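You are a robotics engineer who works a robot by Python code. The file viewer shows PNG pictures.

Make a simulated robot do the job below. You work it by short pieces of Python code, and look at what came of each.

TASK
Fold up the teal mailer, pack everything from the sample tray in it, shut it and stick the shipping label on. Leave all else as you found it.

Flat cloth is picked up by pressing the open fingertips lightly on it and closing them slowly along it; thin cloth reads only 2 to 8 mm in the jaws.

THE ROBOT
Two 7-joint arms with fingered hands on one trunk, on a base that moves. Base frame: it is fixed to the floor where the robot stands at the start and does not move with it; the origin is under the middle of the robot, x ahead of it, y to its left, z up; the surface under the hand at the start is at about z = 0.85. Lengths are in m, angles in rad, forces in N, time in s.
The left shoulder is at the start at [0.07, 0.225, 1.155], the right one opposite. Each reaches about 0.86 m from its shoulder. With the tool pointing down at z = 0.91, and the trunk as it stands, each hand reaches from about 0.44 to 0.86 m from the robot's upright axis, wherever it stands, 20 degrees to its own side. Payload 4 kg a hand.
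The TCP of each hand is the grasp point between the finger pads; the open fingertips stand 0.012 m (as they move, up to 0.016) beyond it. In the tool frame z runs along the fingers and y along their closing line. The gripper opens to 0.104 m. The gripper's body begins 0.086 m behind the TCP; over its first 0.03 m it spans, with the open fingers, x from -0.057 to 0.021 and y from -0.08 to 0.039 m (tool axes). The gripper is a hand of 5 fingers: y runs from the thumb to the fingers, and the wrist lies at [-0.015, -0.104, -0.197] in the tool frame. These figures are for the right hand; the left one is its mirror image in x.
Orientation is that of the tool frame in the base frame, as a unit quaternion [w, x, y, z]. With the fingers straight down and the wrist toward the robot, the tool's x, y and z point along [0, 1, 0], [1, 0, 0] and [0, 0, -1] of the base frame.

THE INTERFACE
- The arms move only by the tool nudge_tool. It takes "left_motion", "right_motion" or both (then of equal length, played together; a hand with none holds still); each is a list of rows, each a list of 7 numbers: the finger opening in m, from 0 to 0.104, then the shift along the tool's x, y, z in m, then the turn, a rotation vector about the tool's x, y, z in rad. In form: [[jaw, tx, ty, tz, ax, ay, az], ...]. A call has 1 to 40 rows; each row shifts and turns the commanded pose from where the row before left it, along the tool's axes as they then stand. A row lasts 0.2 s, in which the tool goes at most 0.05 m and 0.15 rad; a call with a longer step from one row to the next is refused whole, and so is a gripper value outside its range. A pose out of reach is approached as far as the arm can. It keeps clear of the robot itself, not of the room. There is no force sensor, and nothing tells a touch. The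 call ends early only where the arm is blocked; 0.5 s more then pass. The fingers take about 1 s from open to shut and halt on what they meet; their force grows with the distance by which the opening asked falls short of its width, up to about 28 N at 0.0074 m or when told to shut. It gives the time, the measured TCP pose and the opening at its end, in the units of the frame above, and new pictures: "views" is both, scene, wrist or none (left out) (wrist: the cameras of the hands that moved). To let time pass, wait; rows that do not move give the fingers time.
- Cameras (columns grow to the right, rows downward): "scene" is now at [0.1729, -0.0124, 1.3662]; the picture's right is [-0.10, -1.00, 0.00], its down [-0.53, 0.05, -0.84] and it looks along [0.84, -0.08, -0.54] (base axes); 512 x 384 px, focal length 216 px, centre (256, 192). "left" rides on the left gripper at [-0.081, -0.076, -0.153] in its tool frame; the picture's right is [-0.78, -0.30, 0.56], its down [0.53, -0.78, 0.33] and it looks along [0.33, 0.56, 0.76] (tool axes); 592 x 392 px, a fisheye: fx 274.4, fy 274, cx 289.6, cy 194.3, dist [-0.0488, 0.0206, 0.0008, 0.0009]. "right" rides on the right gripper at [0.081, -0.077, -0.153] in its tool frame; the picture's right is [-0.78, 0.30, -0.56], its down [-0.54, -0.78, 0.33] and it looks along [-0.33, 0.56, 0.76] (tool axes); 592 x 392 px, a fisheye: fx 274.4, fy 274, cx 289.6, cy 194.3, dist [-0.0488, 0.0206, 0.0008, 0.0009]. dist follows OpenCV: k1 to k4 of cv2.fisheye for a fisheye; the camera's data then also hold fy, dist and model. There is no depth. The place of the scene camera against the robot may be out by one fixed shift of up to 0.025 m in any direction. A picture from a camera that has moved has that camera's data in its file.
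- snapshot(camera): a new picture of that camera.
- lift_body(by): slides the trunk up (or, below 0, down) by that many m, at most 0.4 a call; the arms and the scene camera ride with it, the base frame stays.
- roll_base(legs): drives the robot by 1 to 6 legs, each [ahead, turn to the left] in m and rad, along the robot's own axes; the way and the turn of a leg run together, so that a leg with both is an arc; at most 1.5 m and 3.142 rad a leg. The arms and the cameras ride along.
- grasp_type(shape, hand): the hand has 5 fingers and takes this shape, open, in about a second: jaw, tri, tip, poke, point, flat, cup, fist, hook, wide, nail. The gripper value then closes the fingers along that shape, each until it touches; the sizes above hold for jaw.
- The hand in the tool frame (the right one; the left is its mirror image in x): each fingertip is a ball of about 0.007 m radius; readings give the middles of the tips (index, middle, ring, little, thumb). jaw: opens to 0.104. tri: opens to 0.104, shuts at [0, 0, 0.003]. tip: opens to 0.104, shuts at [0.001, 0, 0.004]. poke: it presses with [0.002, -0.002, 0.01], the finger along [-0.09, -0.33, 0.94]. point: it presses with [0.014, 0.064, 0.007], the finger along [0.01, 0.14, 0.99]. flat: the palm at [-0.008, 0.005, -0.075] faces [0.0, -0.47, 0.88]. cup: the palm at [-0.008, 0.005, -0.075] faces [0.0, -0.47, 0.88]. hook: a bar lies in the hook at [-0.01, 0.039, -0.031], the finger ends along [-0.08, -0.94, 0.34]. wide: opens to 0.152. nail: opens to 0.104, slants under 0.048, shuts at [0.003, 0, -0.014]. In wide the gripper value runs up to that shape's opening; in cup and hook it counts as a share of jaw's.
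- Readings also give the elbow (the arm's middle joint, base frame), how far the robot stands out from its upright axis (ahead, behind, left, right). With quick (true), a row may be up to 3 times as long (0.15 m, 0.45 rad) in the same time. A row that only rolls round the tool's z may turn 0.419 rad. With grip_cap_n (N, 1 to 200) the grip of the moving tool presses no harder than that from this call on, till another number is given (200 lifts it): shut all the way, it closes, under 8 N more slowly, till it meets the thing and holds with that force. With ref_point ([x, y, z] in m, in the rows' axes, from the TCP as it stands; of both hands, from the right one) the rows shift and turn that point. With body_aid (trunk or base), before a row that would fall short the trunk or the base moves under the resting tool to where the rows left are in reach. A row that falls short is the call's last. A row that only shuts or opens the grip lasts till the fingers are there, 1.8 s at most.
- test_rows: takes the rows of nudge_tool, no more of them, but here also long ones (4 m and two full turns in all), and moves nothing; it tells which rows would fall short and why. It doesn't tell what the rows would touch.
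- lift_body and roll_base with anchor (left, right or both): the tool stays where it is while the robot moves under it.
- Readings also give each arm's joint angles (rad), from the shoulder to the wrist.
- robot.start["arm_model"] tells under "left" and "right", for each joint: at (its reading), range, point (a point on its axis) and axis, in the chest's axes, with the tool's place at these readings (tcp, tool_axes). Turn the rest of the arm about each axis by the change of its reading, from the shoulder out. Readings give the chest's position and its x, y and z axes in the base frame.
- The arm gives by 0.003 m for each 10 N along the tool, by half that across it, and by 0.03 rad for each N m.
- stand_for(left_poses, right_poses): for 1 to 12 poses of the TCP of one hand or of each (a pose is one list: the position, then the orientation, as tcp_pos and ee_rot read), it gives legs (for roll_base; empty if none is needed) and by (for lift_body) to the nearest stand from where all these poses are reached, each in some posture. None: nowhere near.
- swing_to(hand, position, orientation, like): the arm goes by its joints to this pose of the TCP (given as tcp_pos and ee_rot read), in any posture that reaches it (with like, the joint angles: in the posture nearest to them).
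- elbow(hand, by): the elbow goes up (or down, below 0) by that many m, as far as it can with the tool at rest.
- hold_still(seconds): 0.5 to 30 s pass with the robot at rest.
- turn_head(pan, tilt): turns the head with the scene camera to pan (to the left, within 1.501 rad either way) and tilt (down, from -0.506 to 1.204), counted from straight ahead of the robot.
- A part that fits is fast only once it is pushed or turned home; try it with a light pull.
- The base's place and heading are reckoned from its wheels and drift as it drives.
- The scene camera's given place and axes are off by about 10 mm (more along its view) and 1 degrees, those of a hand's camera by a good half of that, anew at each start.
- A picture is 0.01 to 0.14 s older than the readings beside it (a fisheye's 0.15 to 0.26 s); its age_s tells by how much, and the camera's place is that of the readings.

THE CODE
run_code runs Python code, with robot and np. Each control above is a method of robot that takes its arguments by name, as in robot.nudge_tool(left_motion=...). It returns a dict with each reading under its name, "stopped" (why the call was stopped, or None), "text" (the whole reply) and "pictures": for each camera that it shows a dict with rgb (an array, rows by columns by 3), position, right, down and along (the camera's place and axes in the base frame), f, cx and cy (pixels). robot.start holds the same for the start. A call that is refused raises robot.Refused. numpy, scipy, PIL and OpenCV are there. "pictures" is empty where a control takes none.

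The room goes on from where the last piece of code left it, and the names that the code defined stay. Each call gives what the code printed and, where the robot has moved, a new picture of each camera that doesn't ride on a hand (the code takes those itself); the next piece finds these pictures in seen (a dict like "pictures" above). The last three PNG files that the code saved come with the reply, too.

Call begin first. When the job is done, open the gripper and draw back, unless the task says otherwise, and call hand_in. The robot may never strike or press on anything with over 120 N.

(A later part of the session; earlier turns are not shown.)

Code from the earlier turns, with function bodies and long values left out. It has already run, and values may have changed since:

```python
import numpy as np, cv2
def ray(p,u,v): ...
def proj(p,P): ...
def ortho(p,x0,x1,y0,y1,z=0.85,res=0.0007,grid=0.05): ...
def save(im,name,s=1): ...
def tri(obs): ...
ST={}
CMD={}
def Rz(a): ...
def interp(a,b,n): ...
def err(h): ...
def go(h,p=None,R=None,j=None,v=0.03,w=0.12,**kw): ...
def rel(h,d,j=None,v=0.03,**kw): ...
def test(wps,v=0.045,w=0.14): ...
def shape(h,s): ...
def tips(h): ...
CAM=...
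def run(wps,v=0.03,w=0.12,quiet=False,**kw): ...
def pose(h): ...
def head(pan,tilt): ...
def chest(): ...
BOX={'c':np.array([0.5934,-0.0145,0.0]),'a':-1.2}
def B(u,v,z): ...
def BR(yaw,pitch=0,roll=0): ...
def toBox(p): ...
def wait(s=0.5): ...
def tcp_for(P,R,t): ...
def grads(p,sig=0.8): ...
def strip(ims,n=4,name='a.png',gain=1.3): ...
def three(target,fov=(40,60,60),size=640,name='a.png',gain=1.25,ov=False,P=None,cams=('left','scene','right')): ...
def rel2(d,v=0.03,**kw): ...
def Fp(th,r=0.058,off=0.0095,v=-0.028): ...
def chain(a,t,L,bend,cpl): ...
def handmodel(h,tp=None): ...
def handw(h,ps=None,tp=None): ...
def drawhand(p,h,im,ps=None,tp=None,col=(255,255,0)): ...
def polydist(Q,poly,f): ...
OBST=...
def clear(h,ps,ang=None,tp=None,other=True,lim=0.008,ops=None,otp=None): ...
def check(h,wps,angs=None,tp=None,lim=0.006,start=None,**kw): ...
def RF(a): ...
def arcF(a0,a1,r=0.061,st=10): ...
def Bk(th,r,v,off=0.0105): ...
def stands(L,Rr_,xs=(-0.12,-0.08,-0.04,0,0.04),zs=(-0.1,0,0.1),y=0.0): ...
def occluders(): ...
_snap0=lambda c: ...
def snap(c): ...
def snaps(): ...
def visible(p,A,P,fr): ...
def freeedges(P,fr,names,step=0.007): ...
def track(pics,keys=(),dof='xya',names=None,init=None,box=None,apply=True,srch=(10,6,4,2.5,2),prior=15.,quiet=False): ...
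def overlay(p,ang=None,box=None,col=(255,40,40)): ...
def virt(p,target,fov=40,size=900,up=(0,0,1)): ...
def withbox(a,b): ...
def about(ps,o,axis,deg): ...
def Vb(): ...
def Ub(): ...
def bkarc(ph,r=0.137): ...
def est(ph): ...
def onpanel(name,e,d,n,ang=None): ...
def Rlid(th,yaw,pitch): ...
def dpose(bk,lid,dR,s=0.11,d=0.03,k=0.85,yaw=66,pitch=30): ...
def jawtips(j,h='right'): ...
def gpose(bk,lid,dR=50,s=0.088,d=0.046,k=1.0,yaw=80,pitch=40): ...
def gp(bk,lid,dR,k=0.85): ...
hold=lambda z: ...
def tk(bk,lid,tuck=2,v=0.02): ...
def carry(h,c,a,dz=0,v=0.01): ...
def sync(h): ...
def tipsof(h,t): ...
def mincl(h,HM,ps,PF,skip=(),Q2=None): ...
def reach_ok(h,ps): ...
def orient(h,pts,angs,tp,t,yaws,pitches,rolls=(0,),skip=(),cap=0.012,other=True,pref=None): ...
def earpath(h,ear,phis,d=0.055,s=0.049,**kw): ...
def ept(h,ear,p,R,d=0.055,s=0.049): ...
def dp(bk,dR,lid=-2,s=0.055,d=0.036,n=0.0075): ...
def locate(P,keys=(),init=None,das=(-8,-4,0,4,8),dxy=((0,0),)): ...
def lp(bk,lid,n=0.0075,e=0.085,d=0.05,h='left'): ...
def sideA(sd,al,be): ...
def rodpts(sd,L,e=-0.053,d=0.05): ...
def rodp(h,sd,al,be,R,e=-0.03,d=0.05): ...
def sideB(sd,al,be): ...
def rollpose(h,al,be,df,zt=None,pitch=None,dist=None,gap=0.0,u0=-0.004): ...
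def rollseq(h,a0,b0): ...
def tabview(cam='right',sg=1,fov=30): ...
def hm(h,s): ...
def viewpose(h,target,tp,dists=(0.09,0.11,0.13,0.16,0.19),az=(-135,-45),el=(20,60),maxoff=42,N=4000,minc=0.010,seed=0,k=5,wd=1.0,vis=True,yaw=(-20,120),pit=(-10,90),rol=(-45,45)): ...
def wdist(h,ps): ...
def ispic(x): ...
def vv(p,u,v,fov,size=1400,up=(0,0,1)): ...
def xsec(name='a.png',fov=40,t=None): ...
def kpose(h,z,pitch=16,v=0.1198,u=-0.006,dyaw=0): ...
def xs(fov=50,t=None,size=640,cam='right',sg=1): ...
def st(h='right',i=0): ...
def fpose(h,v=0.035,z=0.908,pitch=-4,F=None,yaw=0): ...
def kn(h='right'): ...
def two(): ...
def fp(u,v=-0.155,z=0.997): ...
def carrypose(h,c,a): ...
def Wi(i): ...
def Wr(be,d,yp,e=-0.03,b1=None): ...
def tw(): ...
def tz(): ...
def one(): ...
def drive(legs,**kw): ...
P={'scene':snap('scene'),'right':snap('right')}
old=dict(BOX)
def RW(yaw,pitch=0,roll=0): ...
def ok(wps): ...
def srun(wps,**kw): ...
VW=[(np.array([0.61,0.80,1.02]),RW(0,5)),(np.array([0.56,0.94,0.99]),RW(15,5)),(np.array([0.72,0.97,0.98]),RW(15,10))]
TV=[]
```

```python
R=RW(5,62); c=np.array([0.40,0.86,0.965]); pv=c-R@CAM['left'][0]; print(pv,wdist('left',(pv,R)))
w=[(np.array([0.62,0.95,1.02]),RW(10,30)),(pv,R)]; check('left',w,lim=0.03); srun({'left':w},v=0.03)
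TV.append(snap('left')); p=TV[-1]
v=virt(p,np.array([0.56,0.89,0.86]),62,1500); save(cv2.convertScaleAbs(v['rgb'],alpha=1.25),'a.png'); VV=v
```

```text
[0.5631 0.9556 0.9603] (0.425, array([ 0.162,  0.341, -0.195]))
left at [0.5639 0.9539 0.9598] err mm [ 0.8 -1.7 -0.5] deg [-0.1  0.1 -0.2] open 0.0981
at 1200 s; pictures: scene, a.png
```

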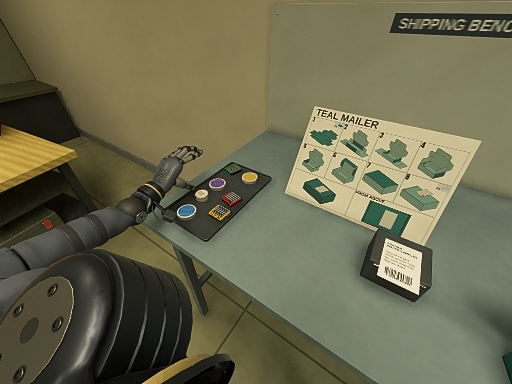

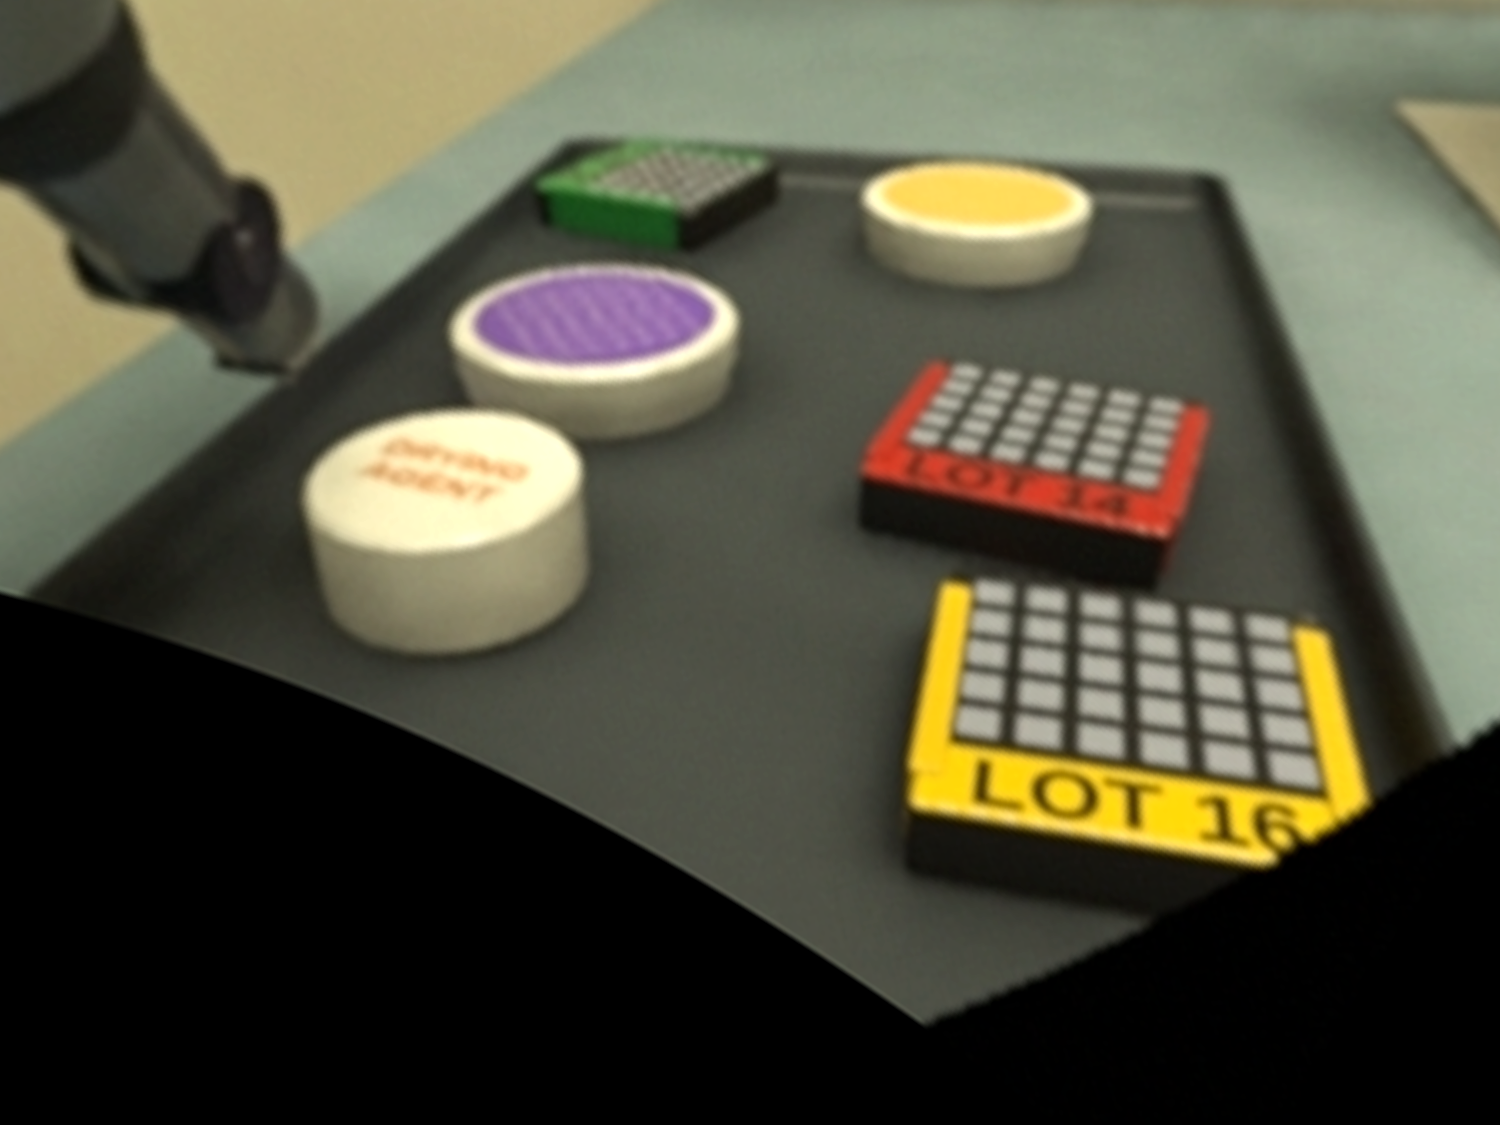

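```python
def opix(p,col,row,z=0.865,x1=0.86,y1=1.02,res=0.0006): 
    u=proj(p,np.array([x1-row*res,y1-col*res,z])); return (p,u[0],u[1])
def vpix(v,u,vv_): return (v,u,vv_)
def zat(v,u,vv_,xy):
    d=ray(v,u,vv_); o=v['position']; t=((np.array(xy)-o[:2])@d[:2])/(d[:2]@d[:2]); return o[2]+t*d[2]
T1=tri([opix(TV[0],264,596),opix(TV[1],731-467,594),vpix(VV,910,805)]); print('yellow pack FL top',T1,'bottom',zat(VV,907,868,T1[0][:2]))
T2=tri([opix(TV[1],708-467,467),vpix(VV,862,472)]); print('red FL top',T2,'bottom',zat(VV,862,527,T2[0][:2]))
T3=tri([opix(TV[0],126,507),opix(TV[1],131,505),vpix(VV,445,477)]); print('can top',T3)
d=T3[0][:2]-VV['position'][:2]; f=T3[0][:2]-d/np.linalg.norm(d)*0.0215; print(zat(VV,440,550,f),zat(VV,445,652,f))
T4=tri([opix(TV[1],602-467,374),opix(TV[2],1068-934,378),vpix(VV,594,316)]); print('purple top',T4)
d=T4[0][:2]-VV['position'][:2]; f=T4[0][:2]-d/np.linalg.norm(d)*0.03; print(zat(VV,595,382,f),zat(VV,598,437,f))
T5=tri([opix(TV[1],843-467,136),opix(TV[2],1306-934,134),vpix(VV,1222,176)]); print('rim corner',T5)
save(ortho(TV[1],0.41,0.80,0.78,1.01,0.8665,0.0003),'a.png')
```

```text
yellow pack FL top (array([0.5031, 0.861 , 0.8671]), [0.5429214981067874, 0.5869117598539121, 1.1320387988598488]) bottom 0.8571358176577759
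red FL top (array([0.5791, 0.8749, 0.8674]), [0.18705926490480673, 1.1973230784702957]) bottom 0.8567478650452102
can top (array([0.555 , 0.9377, 0.8737]), [0.24578099898956104, 0.45298143159130827, 5.037870973059515])
0.8735408737427399 0.8559460604644961
purple top (array([0.6337, 0.9376, 0.8686]), [0.13096722495316054, 1.0501588224796212, 4.861965935284421])
0.8670796232674444 0.8554147605802349
rim corner (array([0.7808, 0.7939, 0.8627]), [0.06674093704949173, 1.9409092480859333, 8.549509951865657])
at 1200 s; pictures: a.png
```

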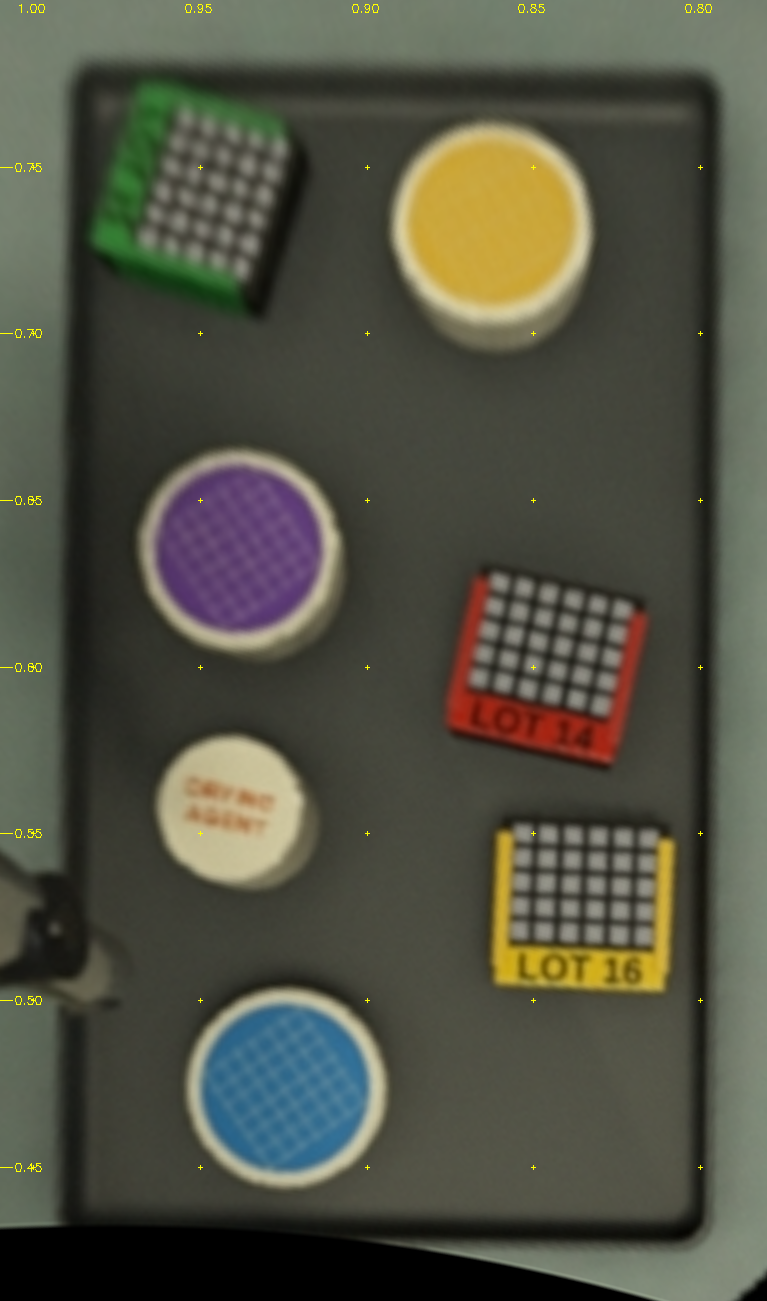

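```python
ITEM={'can':(0.5555,0.939,0.043,0.018),'blue':(0.474,0.924,0.06,0.012),'purple':(0.634,0.938,0.06,0.012),'yround':(0.733,0.862,0.06,0.012),
      'red':(0.600,0.846,0.051,0.011),'ypack':(0.528,0.835,0.051,0.011),'green':(0.745,0.950,0.051,0.011)}
TF=0.8555
w={'right':[(np.array([0.36,-0.17,1.06]),RW(35,15))]}; print(wdist('right',w['right'][0])); check('right',w['right']); srun(w,v=0.025)
srun({'left':[(np.array([0.60,0.93,1.0]),RW(30,20))]},v=0.03)
shape('left','tri')
def above(name,hd,z=0.90,extra=0.014,pitch=0,off=(0,0)):
    x,y,wd,hh=ITEM[name]; R=RW(hd,pitch); return (tcp_for(np.array([x+off[0],y+off[1],z]),R,[0,0,0.004]),R,wd+extra)
def topview(name,cam='left',half=0.06,res=0.00025):
    x,y,wd,hh=ITEM[name]; p=snap(cam); im=ortho(p,x-half,x+half,y-half,y+half,TF+hh,res,grid=0); n=im.shape[0]//2
    cv2.circle(im,(n,n),int(wd/2/res),(255,0,0),1); cv2.drawMarker(im,(n,n),(255,0,0),cv2.MARKER_CROSS,12,1)
    for t in tips('left')[[0,1,4]]: cv2.circle(im,(int((y+half-t[1])/res),int((x+half-t[0])/res)),int(0.007/res),(255,255,0),1)
    return im
a=above('can',50); srun({'left':[a]},v=0.02); print(np.round(ST['left_fingertips'],4))
strip([topview('can'),virt(snap('left'),np.array([0.5555,0.939,0.87]),50,640)['rgb'][:,80:560]],2,gain=1.2)
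```

```text
(0.485, array([ 0.183, -0.445,  0.067]))
right at [ 0.3617 -0.169   1.0614] err mm [1.7 1.  1.4] deg [-0.1  0.   0.1] open 0.0386
left at [0.6013 0.9296 1.0003] err mm [ 1.3 -0.4  0.3] deg [0.2 0.  0.1] open 0.0981
left at [0.5563 0.9389 0.902 ] err mm [ 0.8 -0.1 -2. ] deg [ 0.1  0.1 -0.2] open 0.06
[[-0.009   0.036   0.0042]
 [ 0.0086  0.036   0.0036]
 [ 0.0252 -0.0061 -0.055 ]
 [ 0.0366 -0.0081 -0.0617]
 [ 0.0002 -0.0376  0.0034]]
at 1207 s; pictures: scene, a.png
```

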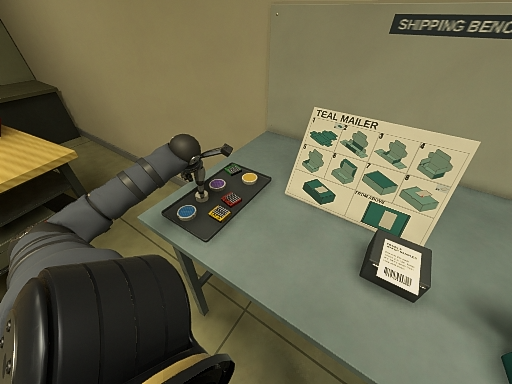

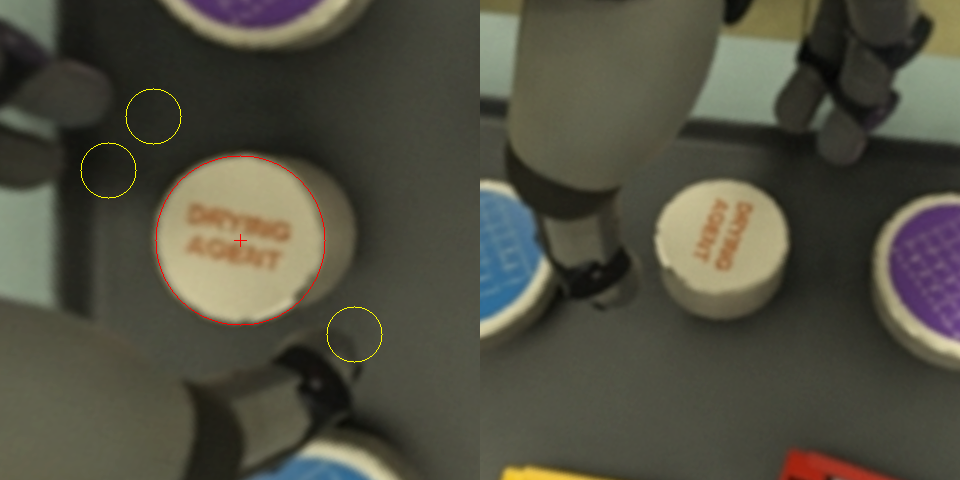

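```python
def grab(name,hd,zt=0.8645,cap=8,extra=0.014,off=(0,0),lift=0.03,pitch=0):
    a=above(name,hd,z=zt+0.008,extra=extra,off=off,pitch=pitch); srun({'left':[a]},v=0.008,quiet=True)
    e=err('left')[0]; a=above(name,hd,z=zt,extra=extra,off=off,pitch=pitch)
    srun({'left':[(a[0]-np.clip(e,-0.002,0.002)*0.6,a[1],a[2])]},v=0.004,quiet=True)
    print('tips z',np.round(tips('left')[[0,1,4],2],4))
    go('left',j=0.0,grip_cap_n=cap,quiet=True); run({'left':[(None,None,0.0)]*3},quiet=True); o1=ST['left_opening']
    rel('left',[0,0,lift],v=0.008,quiet=True); print('opening',o1,ST['left_opening'],np.round(np.array(ST['left_fingertips'])[[0,1,4]],4).tolist())
def inhand():
    p,R=pose('left'); return virt(snap('left'),p+R@[0,0,0.005],40,640)['rgb']
grab('can',50,zt=0.8655)
strip([inhand(),virt(snap('scene'),pose('left')[0],25,640)['rgb']],2,gain=1.2)
```

```text
tips z [0.8655 0.8662 0.8663]
opening 0.0341 0.0329 [[-0.0097, 0.0221, 0.005], [0.008, 0.0226, 0.0041], [0.0008, -0.027, 0.0024]]
at 1213 s; pictures: scene, a.png
```

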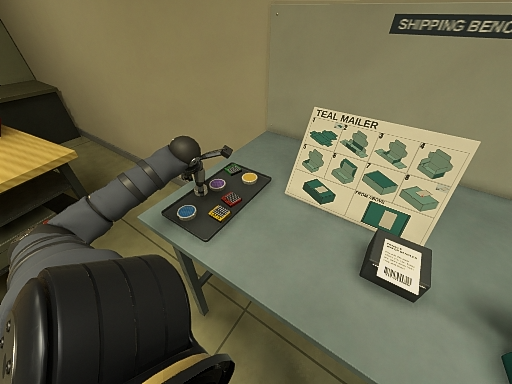

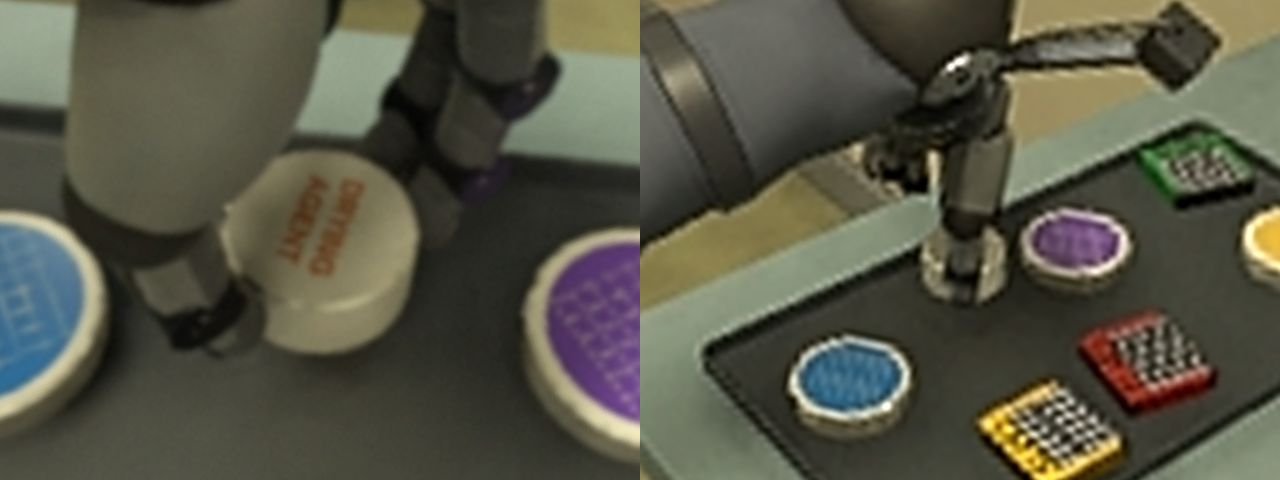

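```python
def tobox(u,v,hd=-90,z=0.99):
    w=[(np.array([max(CMD['left'][0][0],0.56),min(CMD['left'][0][1],0.92),1.0]),None),(np.array([0.63,0.62,1.02]),RW(-15,0)),(np.array([0.50,0.27,1.02]),RW(-65,0)),(np.array(B(u,v+0.03,z+0.02)),BR(hd,0)),(np.array(B(u,v,z)),BR(hd,0))]
    rel('left',[0,0,0.96-CMD['left'][0][2]],v=0.015,quiet=True)
    check('left',w,lim=0.01); srun({'left':w},v=0.028,w=0.1,quiet=True); print('opening',ST['left_opening'],err('left')[0])
w=[(np.array([0.56,0.92,1.0]),None),(np.array([0.63,0.62,1.02]),RW(-15,0)),(np.array([0.50,0.27,1.02]),RW(-65,0)),(np.array(B(0.01,0.03,1.01)),BR(-90,0)),(np.array(B(0.01,0,0.99)),BR(-90,0)),(np.array(B(0.01,-0.045,0.866)),BR(-90,0))]
print([wdist('left',(x[0],x[1] if x[1] is not None else CMD['left'][1]))[0] for x in w]); check('left',w,lim=0.01); ok({'left':w})
head(-0.3,0.8)
tobox(0.008,0.0)
P=snaps(); track(P,['Lid']); three(np.array(B(0,0,0.9)),fov=(40,70,50),P=P,ov=True)
```

```text
[0.39, 0.364, 0.381, 0.554, 0.58, 0.628]
 wp 5 {'base:idx3': 2, 'base:mid3': 2, 'iR:mid1': 7, 'base:mid2': 8, 'base:th3': 3, 'eBR:mid1': 8, 'eBR:mid2': 9, 'iR:mid2': 8, 'table:idx3': 4, 'table:mid3': 4, 'table:th3': 5}
Traceback (most recent call last):
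  File "code206", line 6, in <module>
    print([wdist('left',(x[0],x[1] if x[1] is not None else CMD['left'][1]))[0] for x in w]); check('left',w,lim=0.01); ok({'left':w})
                                                                                                                        ~~^^^^^^^^^^^^
  File "code201", line 4, in ok
    if bad: raise RuntimeError(bad[0][:260])
            ^^^^^^^^^^^^^^^^^^^^^^^^^^^^^^^^
RuntimeError: left hand would fall short: row 6 (row 6: the arm would meet the robot's body; short by 0.045 m and 0.0 rad; no clear posture reaches the last pose from here; it does with the base 0.1 m ahead and 0.0 to the left; it does with the tool turned by [-0.192, -0.19
at 1213 s; pictures: scene
```

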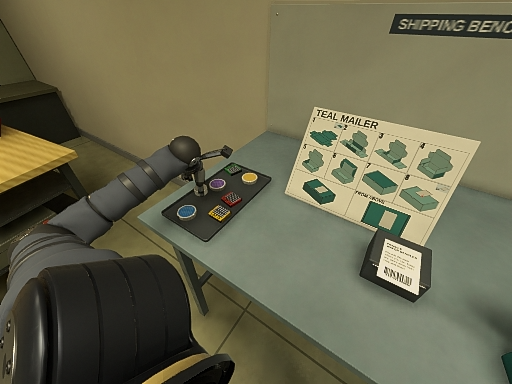

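```python
rel('left',[0,0,0.06],v=0.015,quiet=True)
drive([[0,np.radians(-20)]],anchor='left')
print(pose('left')[0],pose('right')[0],ST['left_opening'],ST['left_joint angles'])
w=[(np.array([0.58,0.92,1.0]),None),(np.array([0.67,0.60,1.02]),RW(-15,0)),(np.array([0.50,0.24,1.02]),RW(-70,0)),(np.array(B(0.01,0.03,1.01)),BR(-90,0)),(np.array(B(0.01,0,0.99)),BR(-90,0)),(np.array(B(0.01,-0.045,0.866)),BR(-90,0))]
print([wdist('left',(x[0],x[1] if x[1] is not None else CMD['left'][1]))[0] for x in w]); check('left',w[:-1],lim=0.015); ok({'left':w})
for nm,hd in (('green',-16),('green',74),('blue',65),('red',-12),('ypack',-2),('yround',30)):
    a=above(nm,hd,z=0.865); print(nm,hd,wdist('left',a)[0],test({'left':[(a[0]+[0,0,0.1],a[1]),a]}).split('\n')[0][:120])
```

```text
stopped None chest [0.0524 0.4105 1.1562] hd -34.8
[0.5532 0.9401 0.96  ] [ 0.147  -0.2389  1.0599] 0.0331 [2.299, 2.475, -1.599, 1.948, 0.681, -1.676, 0.67]
[0.397, 0.351, 0.326, 0.476, 0.502, 0.551]
 wp 1 {'card:mid1': 8, 'card:mid2': 9}
 wp 2 {'card:mid1': 11, 'card:mid2': 12, 'dL:mid1': 8, 'dL:mid2': 9}
 wp 3 {'dL:lit1': 13, 'dL:lit2': 14, 'Lid:palm': 14, 'Tuck:palm': 12}
green -16 0.607 every row is in reach
green 74 0.559 every row is in reach
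blue 65 0.345 left hand would fall short: row 1, 2 (row 1: joint 2, 6 at its end (1 is at the shoulder); short by 0.019 m and 0.052 ra
red -12 0.429 every row is in reach
ypack -2 0.363 left hand would fall short: row 2 (row 2: joint 2, 6 at its end (1 is at the shoulder); short by 0.1 m and 0.0 rad; anot
yround 30 0.487 every row is in reach
at 1218 s; pictures: scene
```

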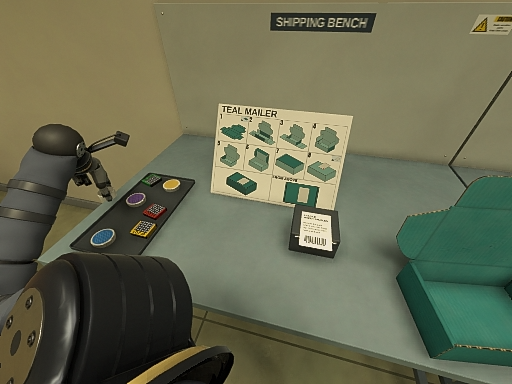

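```python
def heading(): cR=chest()[1]; return np.degrees(np.arctan2(cR[1,0],cR[0,0]))
MB=(np.array([0.66,0.45,1.02]),RW(-35,0)); MA=(np.array([0.615,0.665,1.02]),RW(-15,0)); M2=(np.array([0.475,0.25,1.02]),RW(-72,0))
def overbox(u,v,z=0.985):
    w=[M2,(np.array(B(u-0.01,v+0.03,z+0.02)),BR(-90,0)),(np.array(B(u,v,z)),BR(-90,0))]
    check('left',w,lim=0.008); srun({'left':w},v=0.025,w=0.1,quiet=True); print('opening',ST['left_opening'],err('left')[0])
srun({'left':[(np.array([0.58,0.92,1.0]),None),(np.array([0.65,0.68,1.02]),RW(-5,0)),MB]},v=0.028,w=0.1)
overbox(0.0,0.0)
head(-0.1,0.85)
P=snaps(); locate(P,['Lid'],das=(-2,0,2),dxy=[(0,0),(0.008,0),(-0.008,0),(0,0.008),(0,-0.008)]); three(np.array(B(0,0,0.9)),fov=(40,70,35),P=P,ov=True)
```

```text
left at [0.6598 0.4491 1.0193] err mm [-0.2 -0.9 -0.7] deg [ 0.2  0.3 -0.2] open 0.0325
opening 0.032 [-0.0001  0.0012  0.0004]
track c [0.4882 0.0213 0.    ] a 8.6 d {'x': -0.3, 'y': -0.3, 'a': -0.2} {'Lid': -9.9} n 930 med 0.60
at 1229 s; pictures: scene, a.png
```

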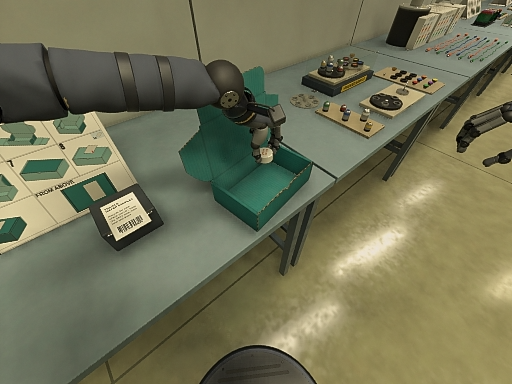

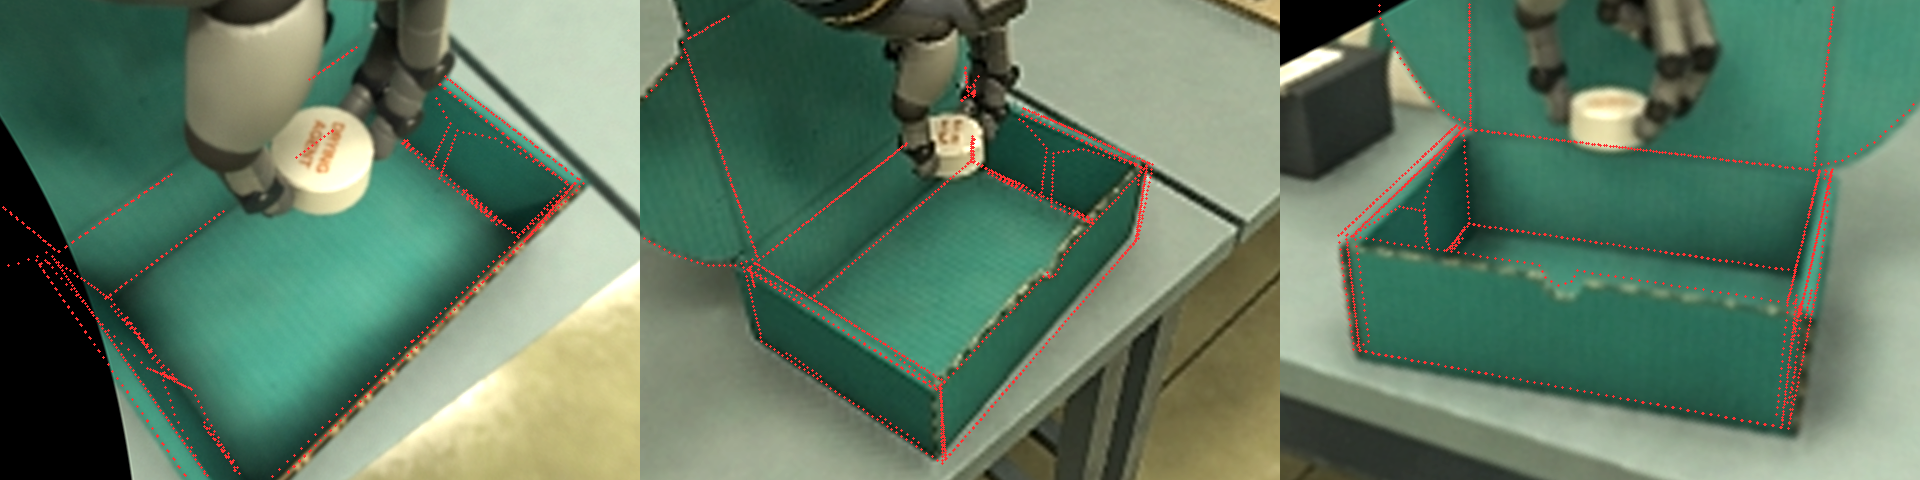

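```python
track([P['left']],[])
def put(u,v,ztcp,jopen,hd=-90,up=0.985):
    R=BR(hd,0); w=[(np.array(B(u,v,0.95)),R),(np.array(B(u,v,ztcp+0.012)),R)]
    check('left',w+[(np.array(B(u,v,ztcp)),R)],lim=0.003,tp=None); srun({'left':w},v=0.012,quiet=True)
    e=err('left')[0]; srun({'left':[(np.array(B(u,v,ztcp))-np.clip(e,-0.002,0.002)*0.6,R)]},v=0.003,quiet=True)
    print('at',np.round(toBox(pose('left')[0]),4),'err',np.round(err('left')[0]*1e3,1)); a=inhand()
    j0=ST['left_opening']; run({'left':[(None,None,min(jopen,j0+0.004*k)) for k in range(1,8)]+[(None,None,jopen)]*2},quiet=True); b=inhand()
    rel('left',[0,0,0.02],v=0.005,quiet=True); rel('left',[0,0,up-CMD['left'][0][2]],v=0.02,quiet=True)
    p=snap('left'); strip([a,b,virt(p,np.array(B(0,0,0.86)),60,640)['rgb']],3,gain=1.3); return p
p=put(0.012,0.0,0.8665,0.056)
```

```text
track c [0.4877 0.0208 0.    ] a 8.5 d {'x': -0.6, 'y': -0.5, 'a': -0.2} {} n 304 med 0.48
 wp 2 {'base:mid3': 3, 'base:th3': 3}
at [ 0.0123 -0.0017  0.8671] err [ 0.5 -0.7 -0.1]
at 1238 s; pictures: scene, a.png
```

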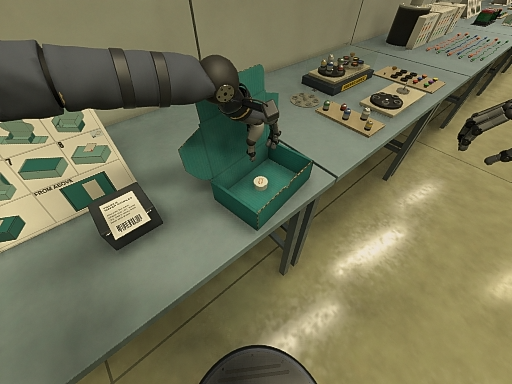

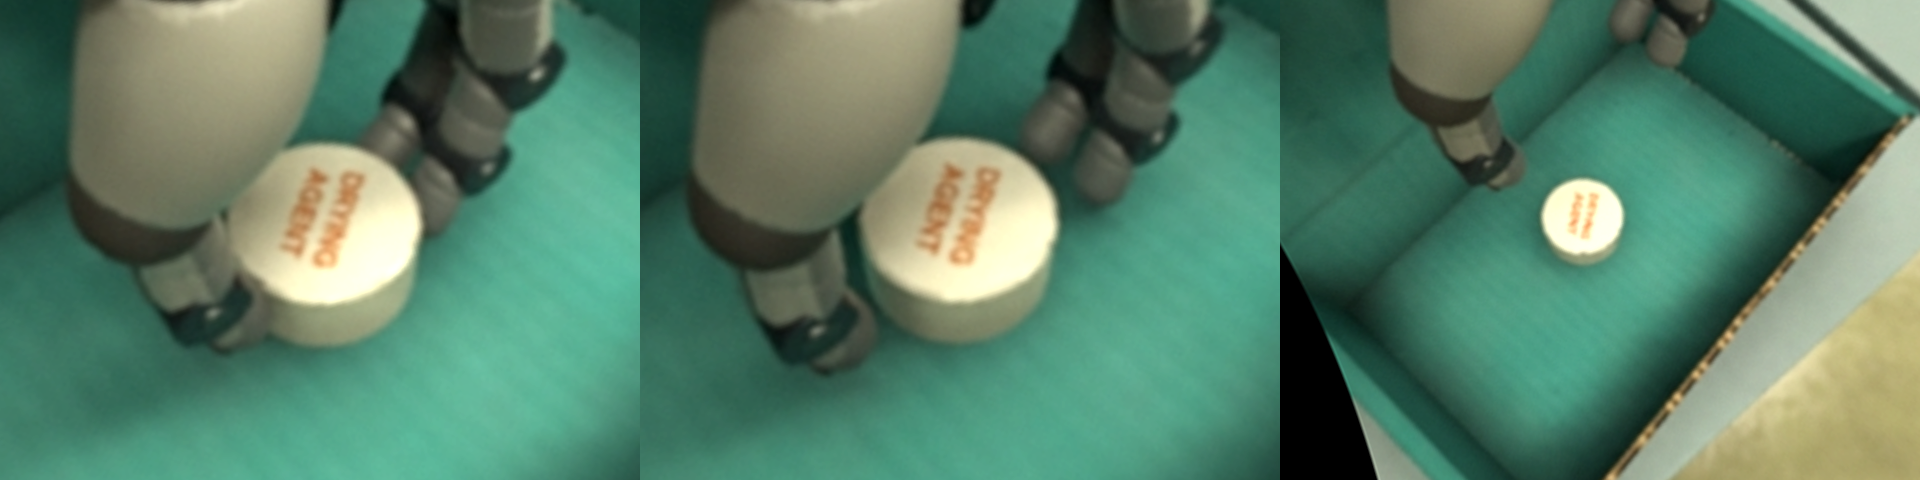

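```python
def findin(p,z,half=0.13,res=0.0004):
    us=np.arange(0.085,-0.085,-res); vs=np.arange(half,-half,-res); U,V=np.meshgrid(us,vs,indexing='ij')
    Pw=BOX['c']+U[...,None]*Ub()+V[...,None]*Vb()+[0,0,z]; uv=proj(p,Pw).astype(np.float32)
    im=cv2.remap(np.ascontiguousarray(p['rgb']),uv[...,0],uv[...,1],cv2.INTER_CUBIC); im=cv2.convertScaleAbs(im,alpha=1.25)
    for u in np.arange(-0.08,0.081,0.04):
        for v in np.arange(-0.12,0.121,0.04): cv2.drawMarker(im,(int((half-v)/res),int((0.085-u)/res)),(255,0,0),cv2.MARKER_CROSS,6,1)
    return im
a=findin(p,0.8704)
go('left',j=0.0,quiet=True,grip_cap_n=8); wait(0.5); tp=np.array(ST['left_fingertips']); print(tp[[0,1,4]])
R=BR(-90,0); mt=tp[1]
w=[(tcp_for(np.array(B(-0.022,0.001,0.90)),R,mt),R),(tcp_for(np.array(B(-0.022,0.001,0.864)),R,mt),R),(tcp_for(np.array(B(0.025,0.001,0.864)),R,mt),R)]
check('left',w,lim=0.004)
srun({'left':w[:2]},v=0.012,quiet=True); srun({'left':w[2:]},v=0.005,quiet=True)
rel('left',-Ub()*0.01,v=0.005,quiet=True); rel('left',[0,0,0.12],v=0.02,quiet=True); go('left',j=0.07,quiet=True)
p=snap('left'); track([p],[]); strip([a,findin(p,0.8704)],2,gain=1)
```

```text
[[-0.009   0.0037  0.004 ]
 [ 0.0088  0.0017  0.0028]
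 [ 0.0008 -0.0044  0.0023]]
 wp 1 {'base:idx3': 3}
 wp 2 {'base:idx3': 3}
track c [0.4874 0.0218 0.    ] a 8.7 d {'x': -0.3, 'y': 1.0, 'a': 0.8} {} n 326 med 0.43
at 1250 s; pictures: scene, a.png
```

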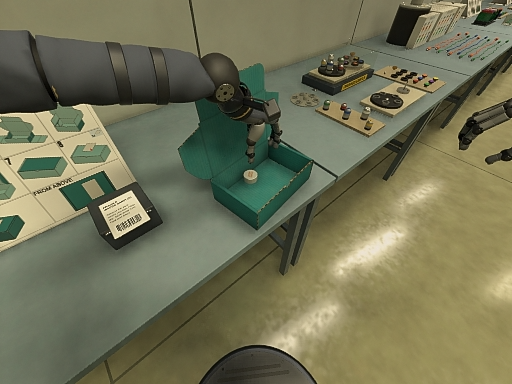

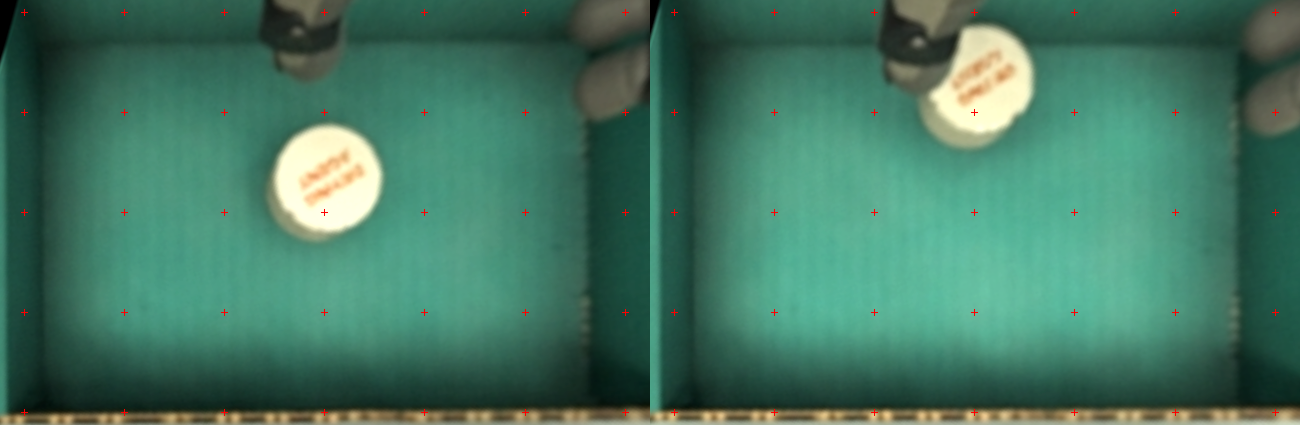

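```python
def totray():
    w=[(CMD['left'][0]+[-0.01,0.03,0.025],None),M2,MB]; check('left',w,lim=0.006); srun({'left':w},v=0.035,w=0.12,quiet=True)
    drive([[0,np.radians(-15-heading())]])
def fromtray():
    p=CMD['left'][0]; rel('left',[0,0,0.96-p[2]],v=0.015,quiet=True)
    w=[(np.array([np.clip(p[0],0.57,0.68),min(p[1],0.9),1.0]),None),MA]; srun({'left':w},v=0.028,w=0.1,quiet=True)
    drive([[0,np.radians(-35-heading())]]); print('opening',ST['left_opening'])
def hover(name,hd,z=0.90,extra=0.014,off=(0,0)):
    a=above(name,hd,z,extra,off=off); w=[(np.array([max(a[0][0],0.58),a[0][1]-0.03,0.99]),interp(CMD['left'],a[:2],3)[1][1]),(a[0]+[0,0,0.04],a[1],a[2]),a]
    srun({'left':w},v=0.025,w=0.1,quiet=True)
    x,y=ITEM[name][:2]; strip([topview(name,half=0.07,res=0.00029)[:480,:480],virt(snap('left'),np.array([x,y,0.87]),50,640)['rgb'][:,80:560]],2,gain=1.2)
totray(); head(0.85,0.7); hover('blue',62)
```

```text
stopped None chest [0.0523 0.4107 1.1518] hd -15.1
at 1261 s; pictures: scene, a.png
```

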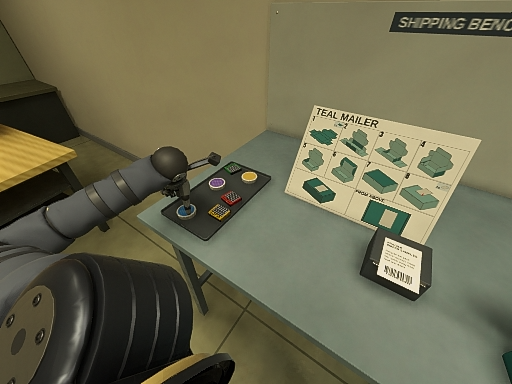

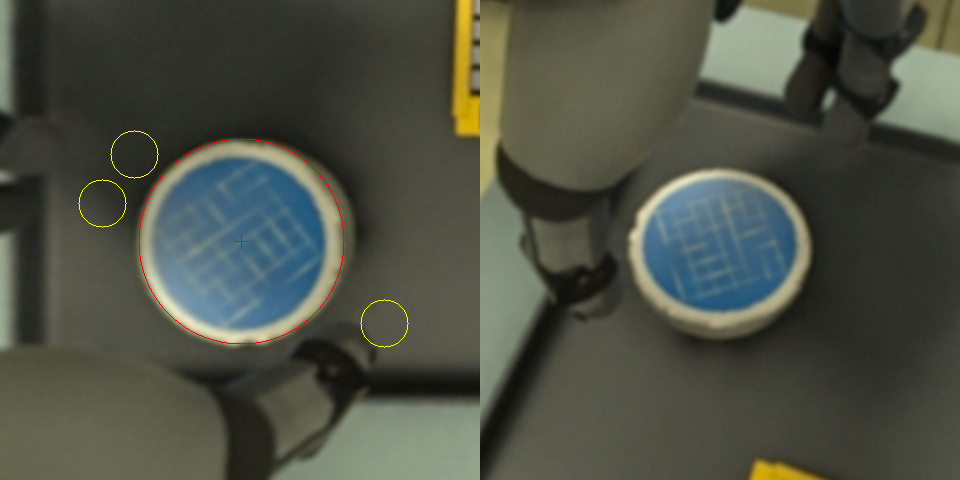

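```python
grab('blue',62,zt=0.8635,off=(0.001,0.002))
strip([inhand(),virt(snap('scene'),pose('left')[0],25,640)['rgb']],2,gain=1.2)
```

```text
tips z [0.8631 0.864  0.8651]
opening 0.0513 0.0511 [[-0.0082, 0.0302, 0.0041], [0.0094, 0.0323, 0.0045], [0.0, -0.0361, 0.0028]]
at 1267 s; pictures: scene, a.png
```

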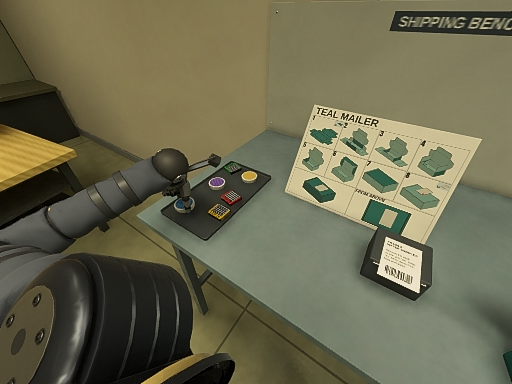

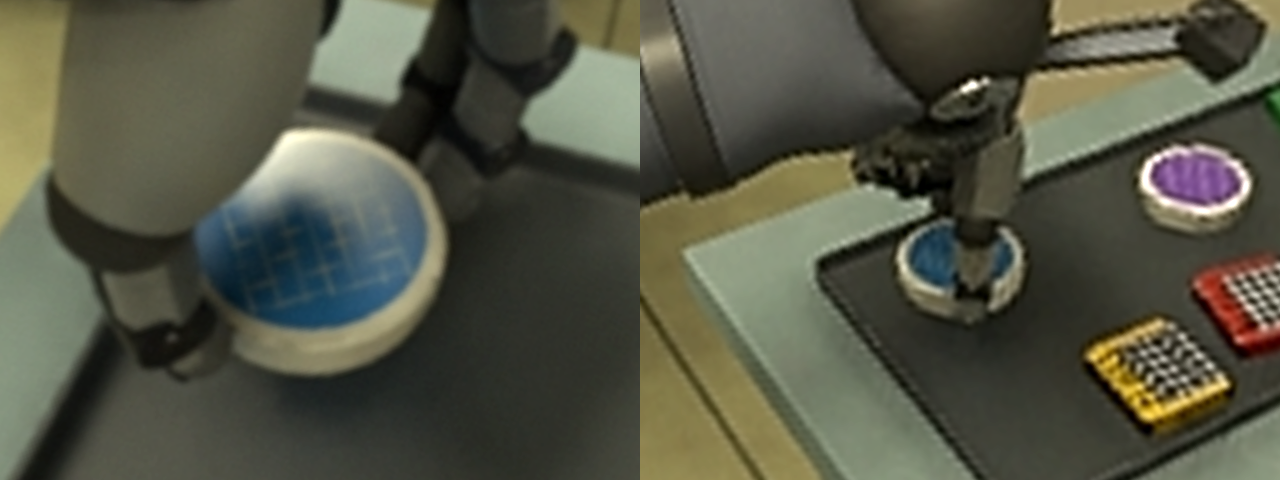

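```python
fromtray(); overbox(-0.005,-0.03)
p=snap('left'); track([p],[]); 
assert ST['left_opening']>0.04
p=put(0.004,-0.043,0.8645,0.068)
track([p],[]); save(findin(p,0.8644),'b.png')
```

```text
stopped None chest [0.0513 0.4101 1.1542] hd -34.9
opening 0.0513
opening 0.0509 [-0.0018  0.0008 -0.0006]
track c [0.4868 0.0207 0.    ] a 9.1 d {'x': -0.5, 'y': -1.1, 'a': 1.1} {} n 250 med 0.55
 wp 2 {'base:idx3': 1, 'base:mid3': 1, 'base:th3': 2, 'table:idx3': 3, 'table:mid3': 3}
at [ 0.0051 -0.0426  0.8652] err [0.7 1.2 0.3]
track c [0.4872 0.0194 0.    ] a 8.8 d {'x': 0.4, 'y': -1.4, 'a': -1.0} {} n 255 med 0.61
at 1290 s; pictures: scene, a.png, b.png
```

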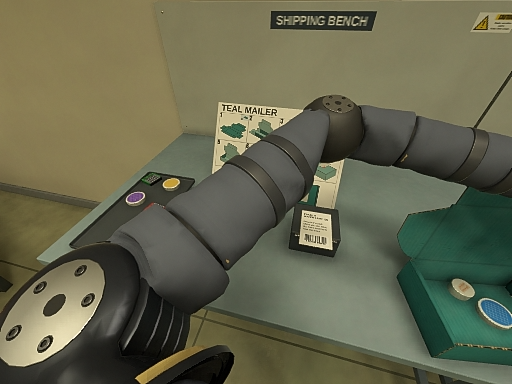

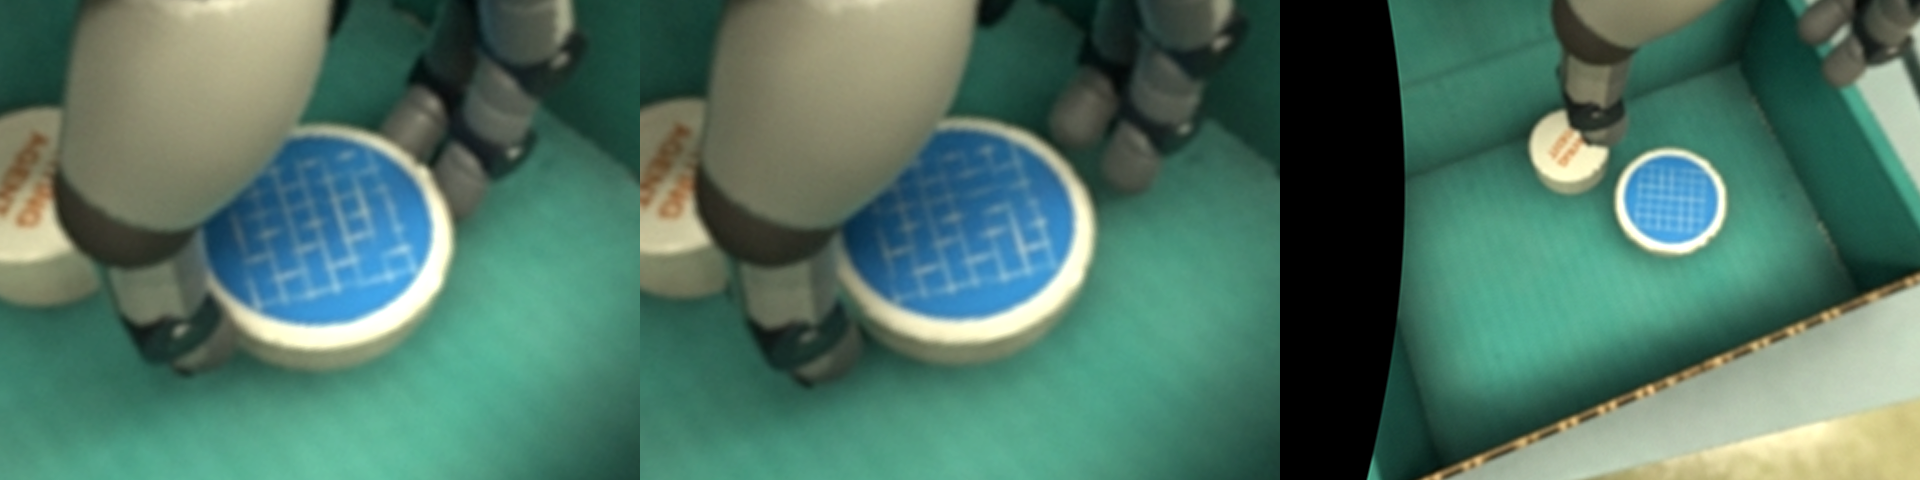

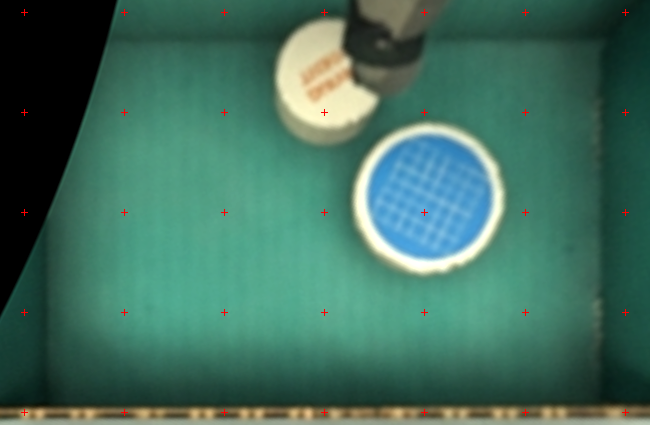

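```python
totray(); hover('purple',12)
```

```text
stopped None chest [0.0523 0.4096 1.1512] hd -15.5
at 1300 s; pictures: scene, a.png
```

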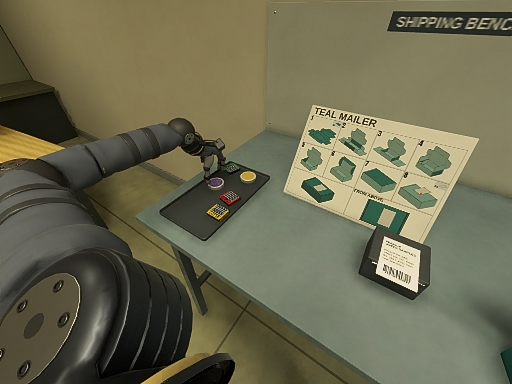

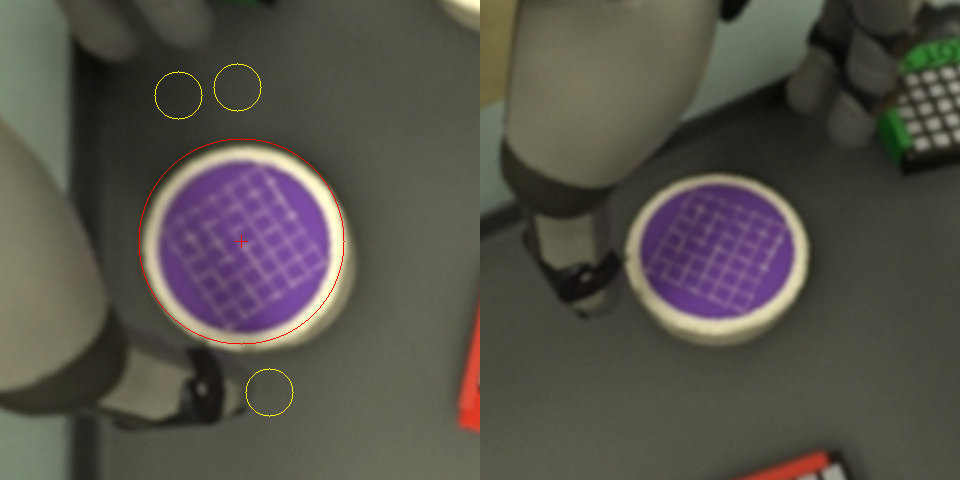

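```python
grab('purple',12,zt=0.8635,off=(-0.0012,-0.001))
strip([inhand(),virt(snap('scene'),pose('left')[0],25,640)['rgb']],2,gain=1.2)
```

```text
tips z [0.863  0.8633 0.864 ]
opening 0.0503 0.0504 [[-0.0092, 0.0307, 0.0043], [0.0077, 0.0318, 0.0043], [0.0003, -0.0363, 0.0034]]
at 1306 s; pictures: scene, a.png
```

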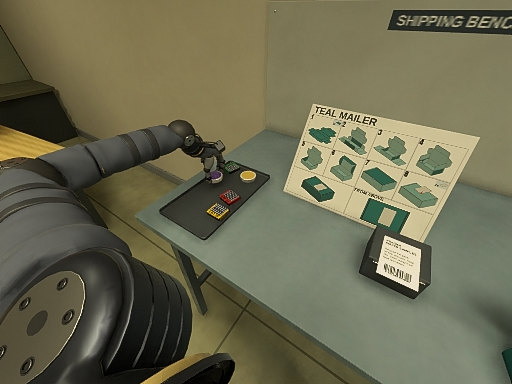

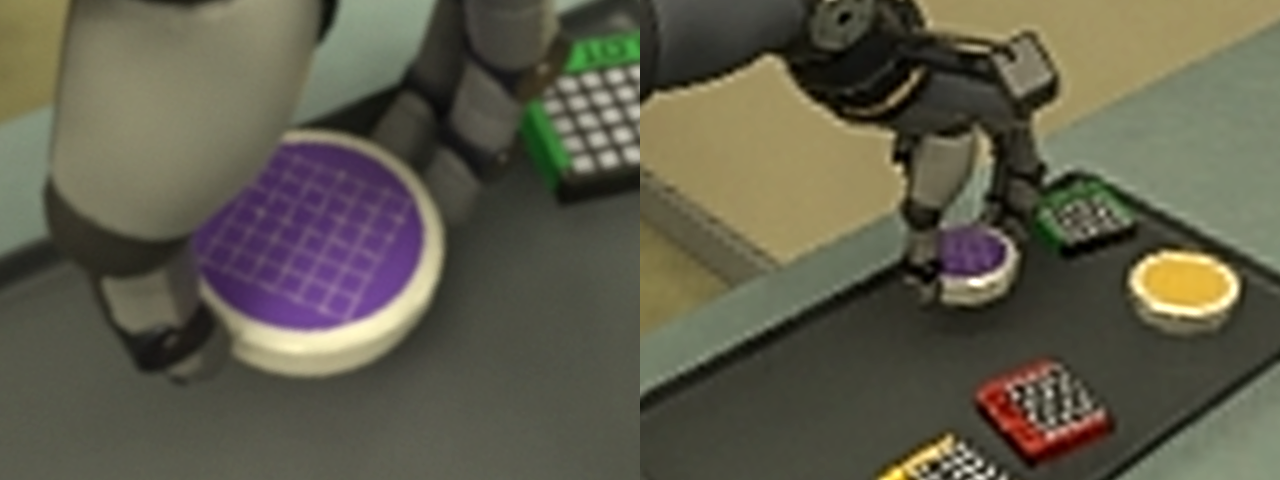

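```python
fromtray(); overbox(-0.005,-0.03)
p=snap('left'); track([p],[]); 
assert ST['left_opening']>0.04
p=put(0.004,-0.043,0.8765,0.068)
track([p],[]); save(findin(p,0.8764),'b.png')
import shutil; shutil.copy('a.png','c.png')
totray(); a=above('yround',86,z=0.865); check('left',[a],start=(a[0]+[0,0,0.1],a[1]),lim=0.004); hover('yround',86)
```

```text
stopped None chest [0.0528 0.4108 1.1527] hd -34.6
opening 0.0505
opening 0.0505 [0.0007 0.0019 0.0004]
track c [0.4882 0.0214 0.    ] a 9.0 d {'x': 1.0, 'y': 2.0, 'a': 0.7} {} n 240 med 0.62
at [ 0.0039 -0.0437  0.8797] err [ 0.6 -0.3  4. ]
track c [0.4857 0.0195 0.    ] a 8.7 d {'x': -2.5, 'y': -1.8, 'a': -0.9} {} n 252 med 0.63
stopped None chest [0.0521 0.4098 1.1549] hd -15.2
at 1336 s; pictures: scene, b.png, c.png, a.png
```

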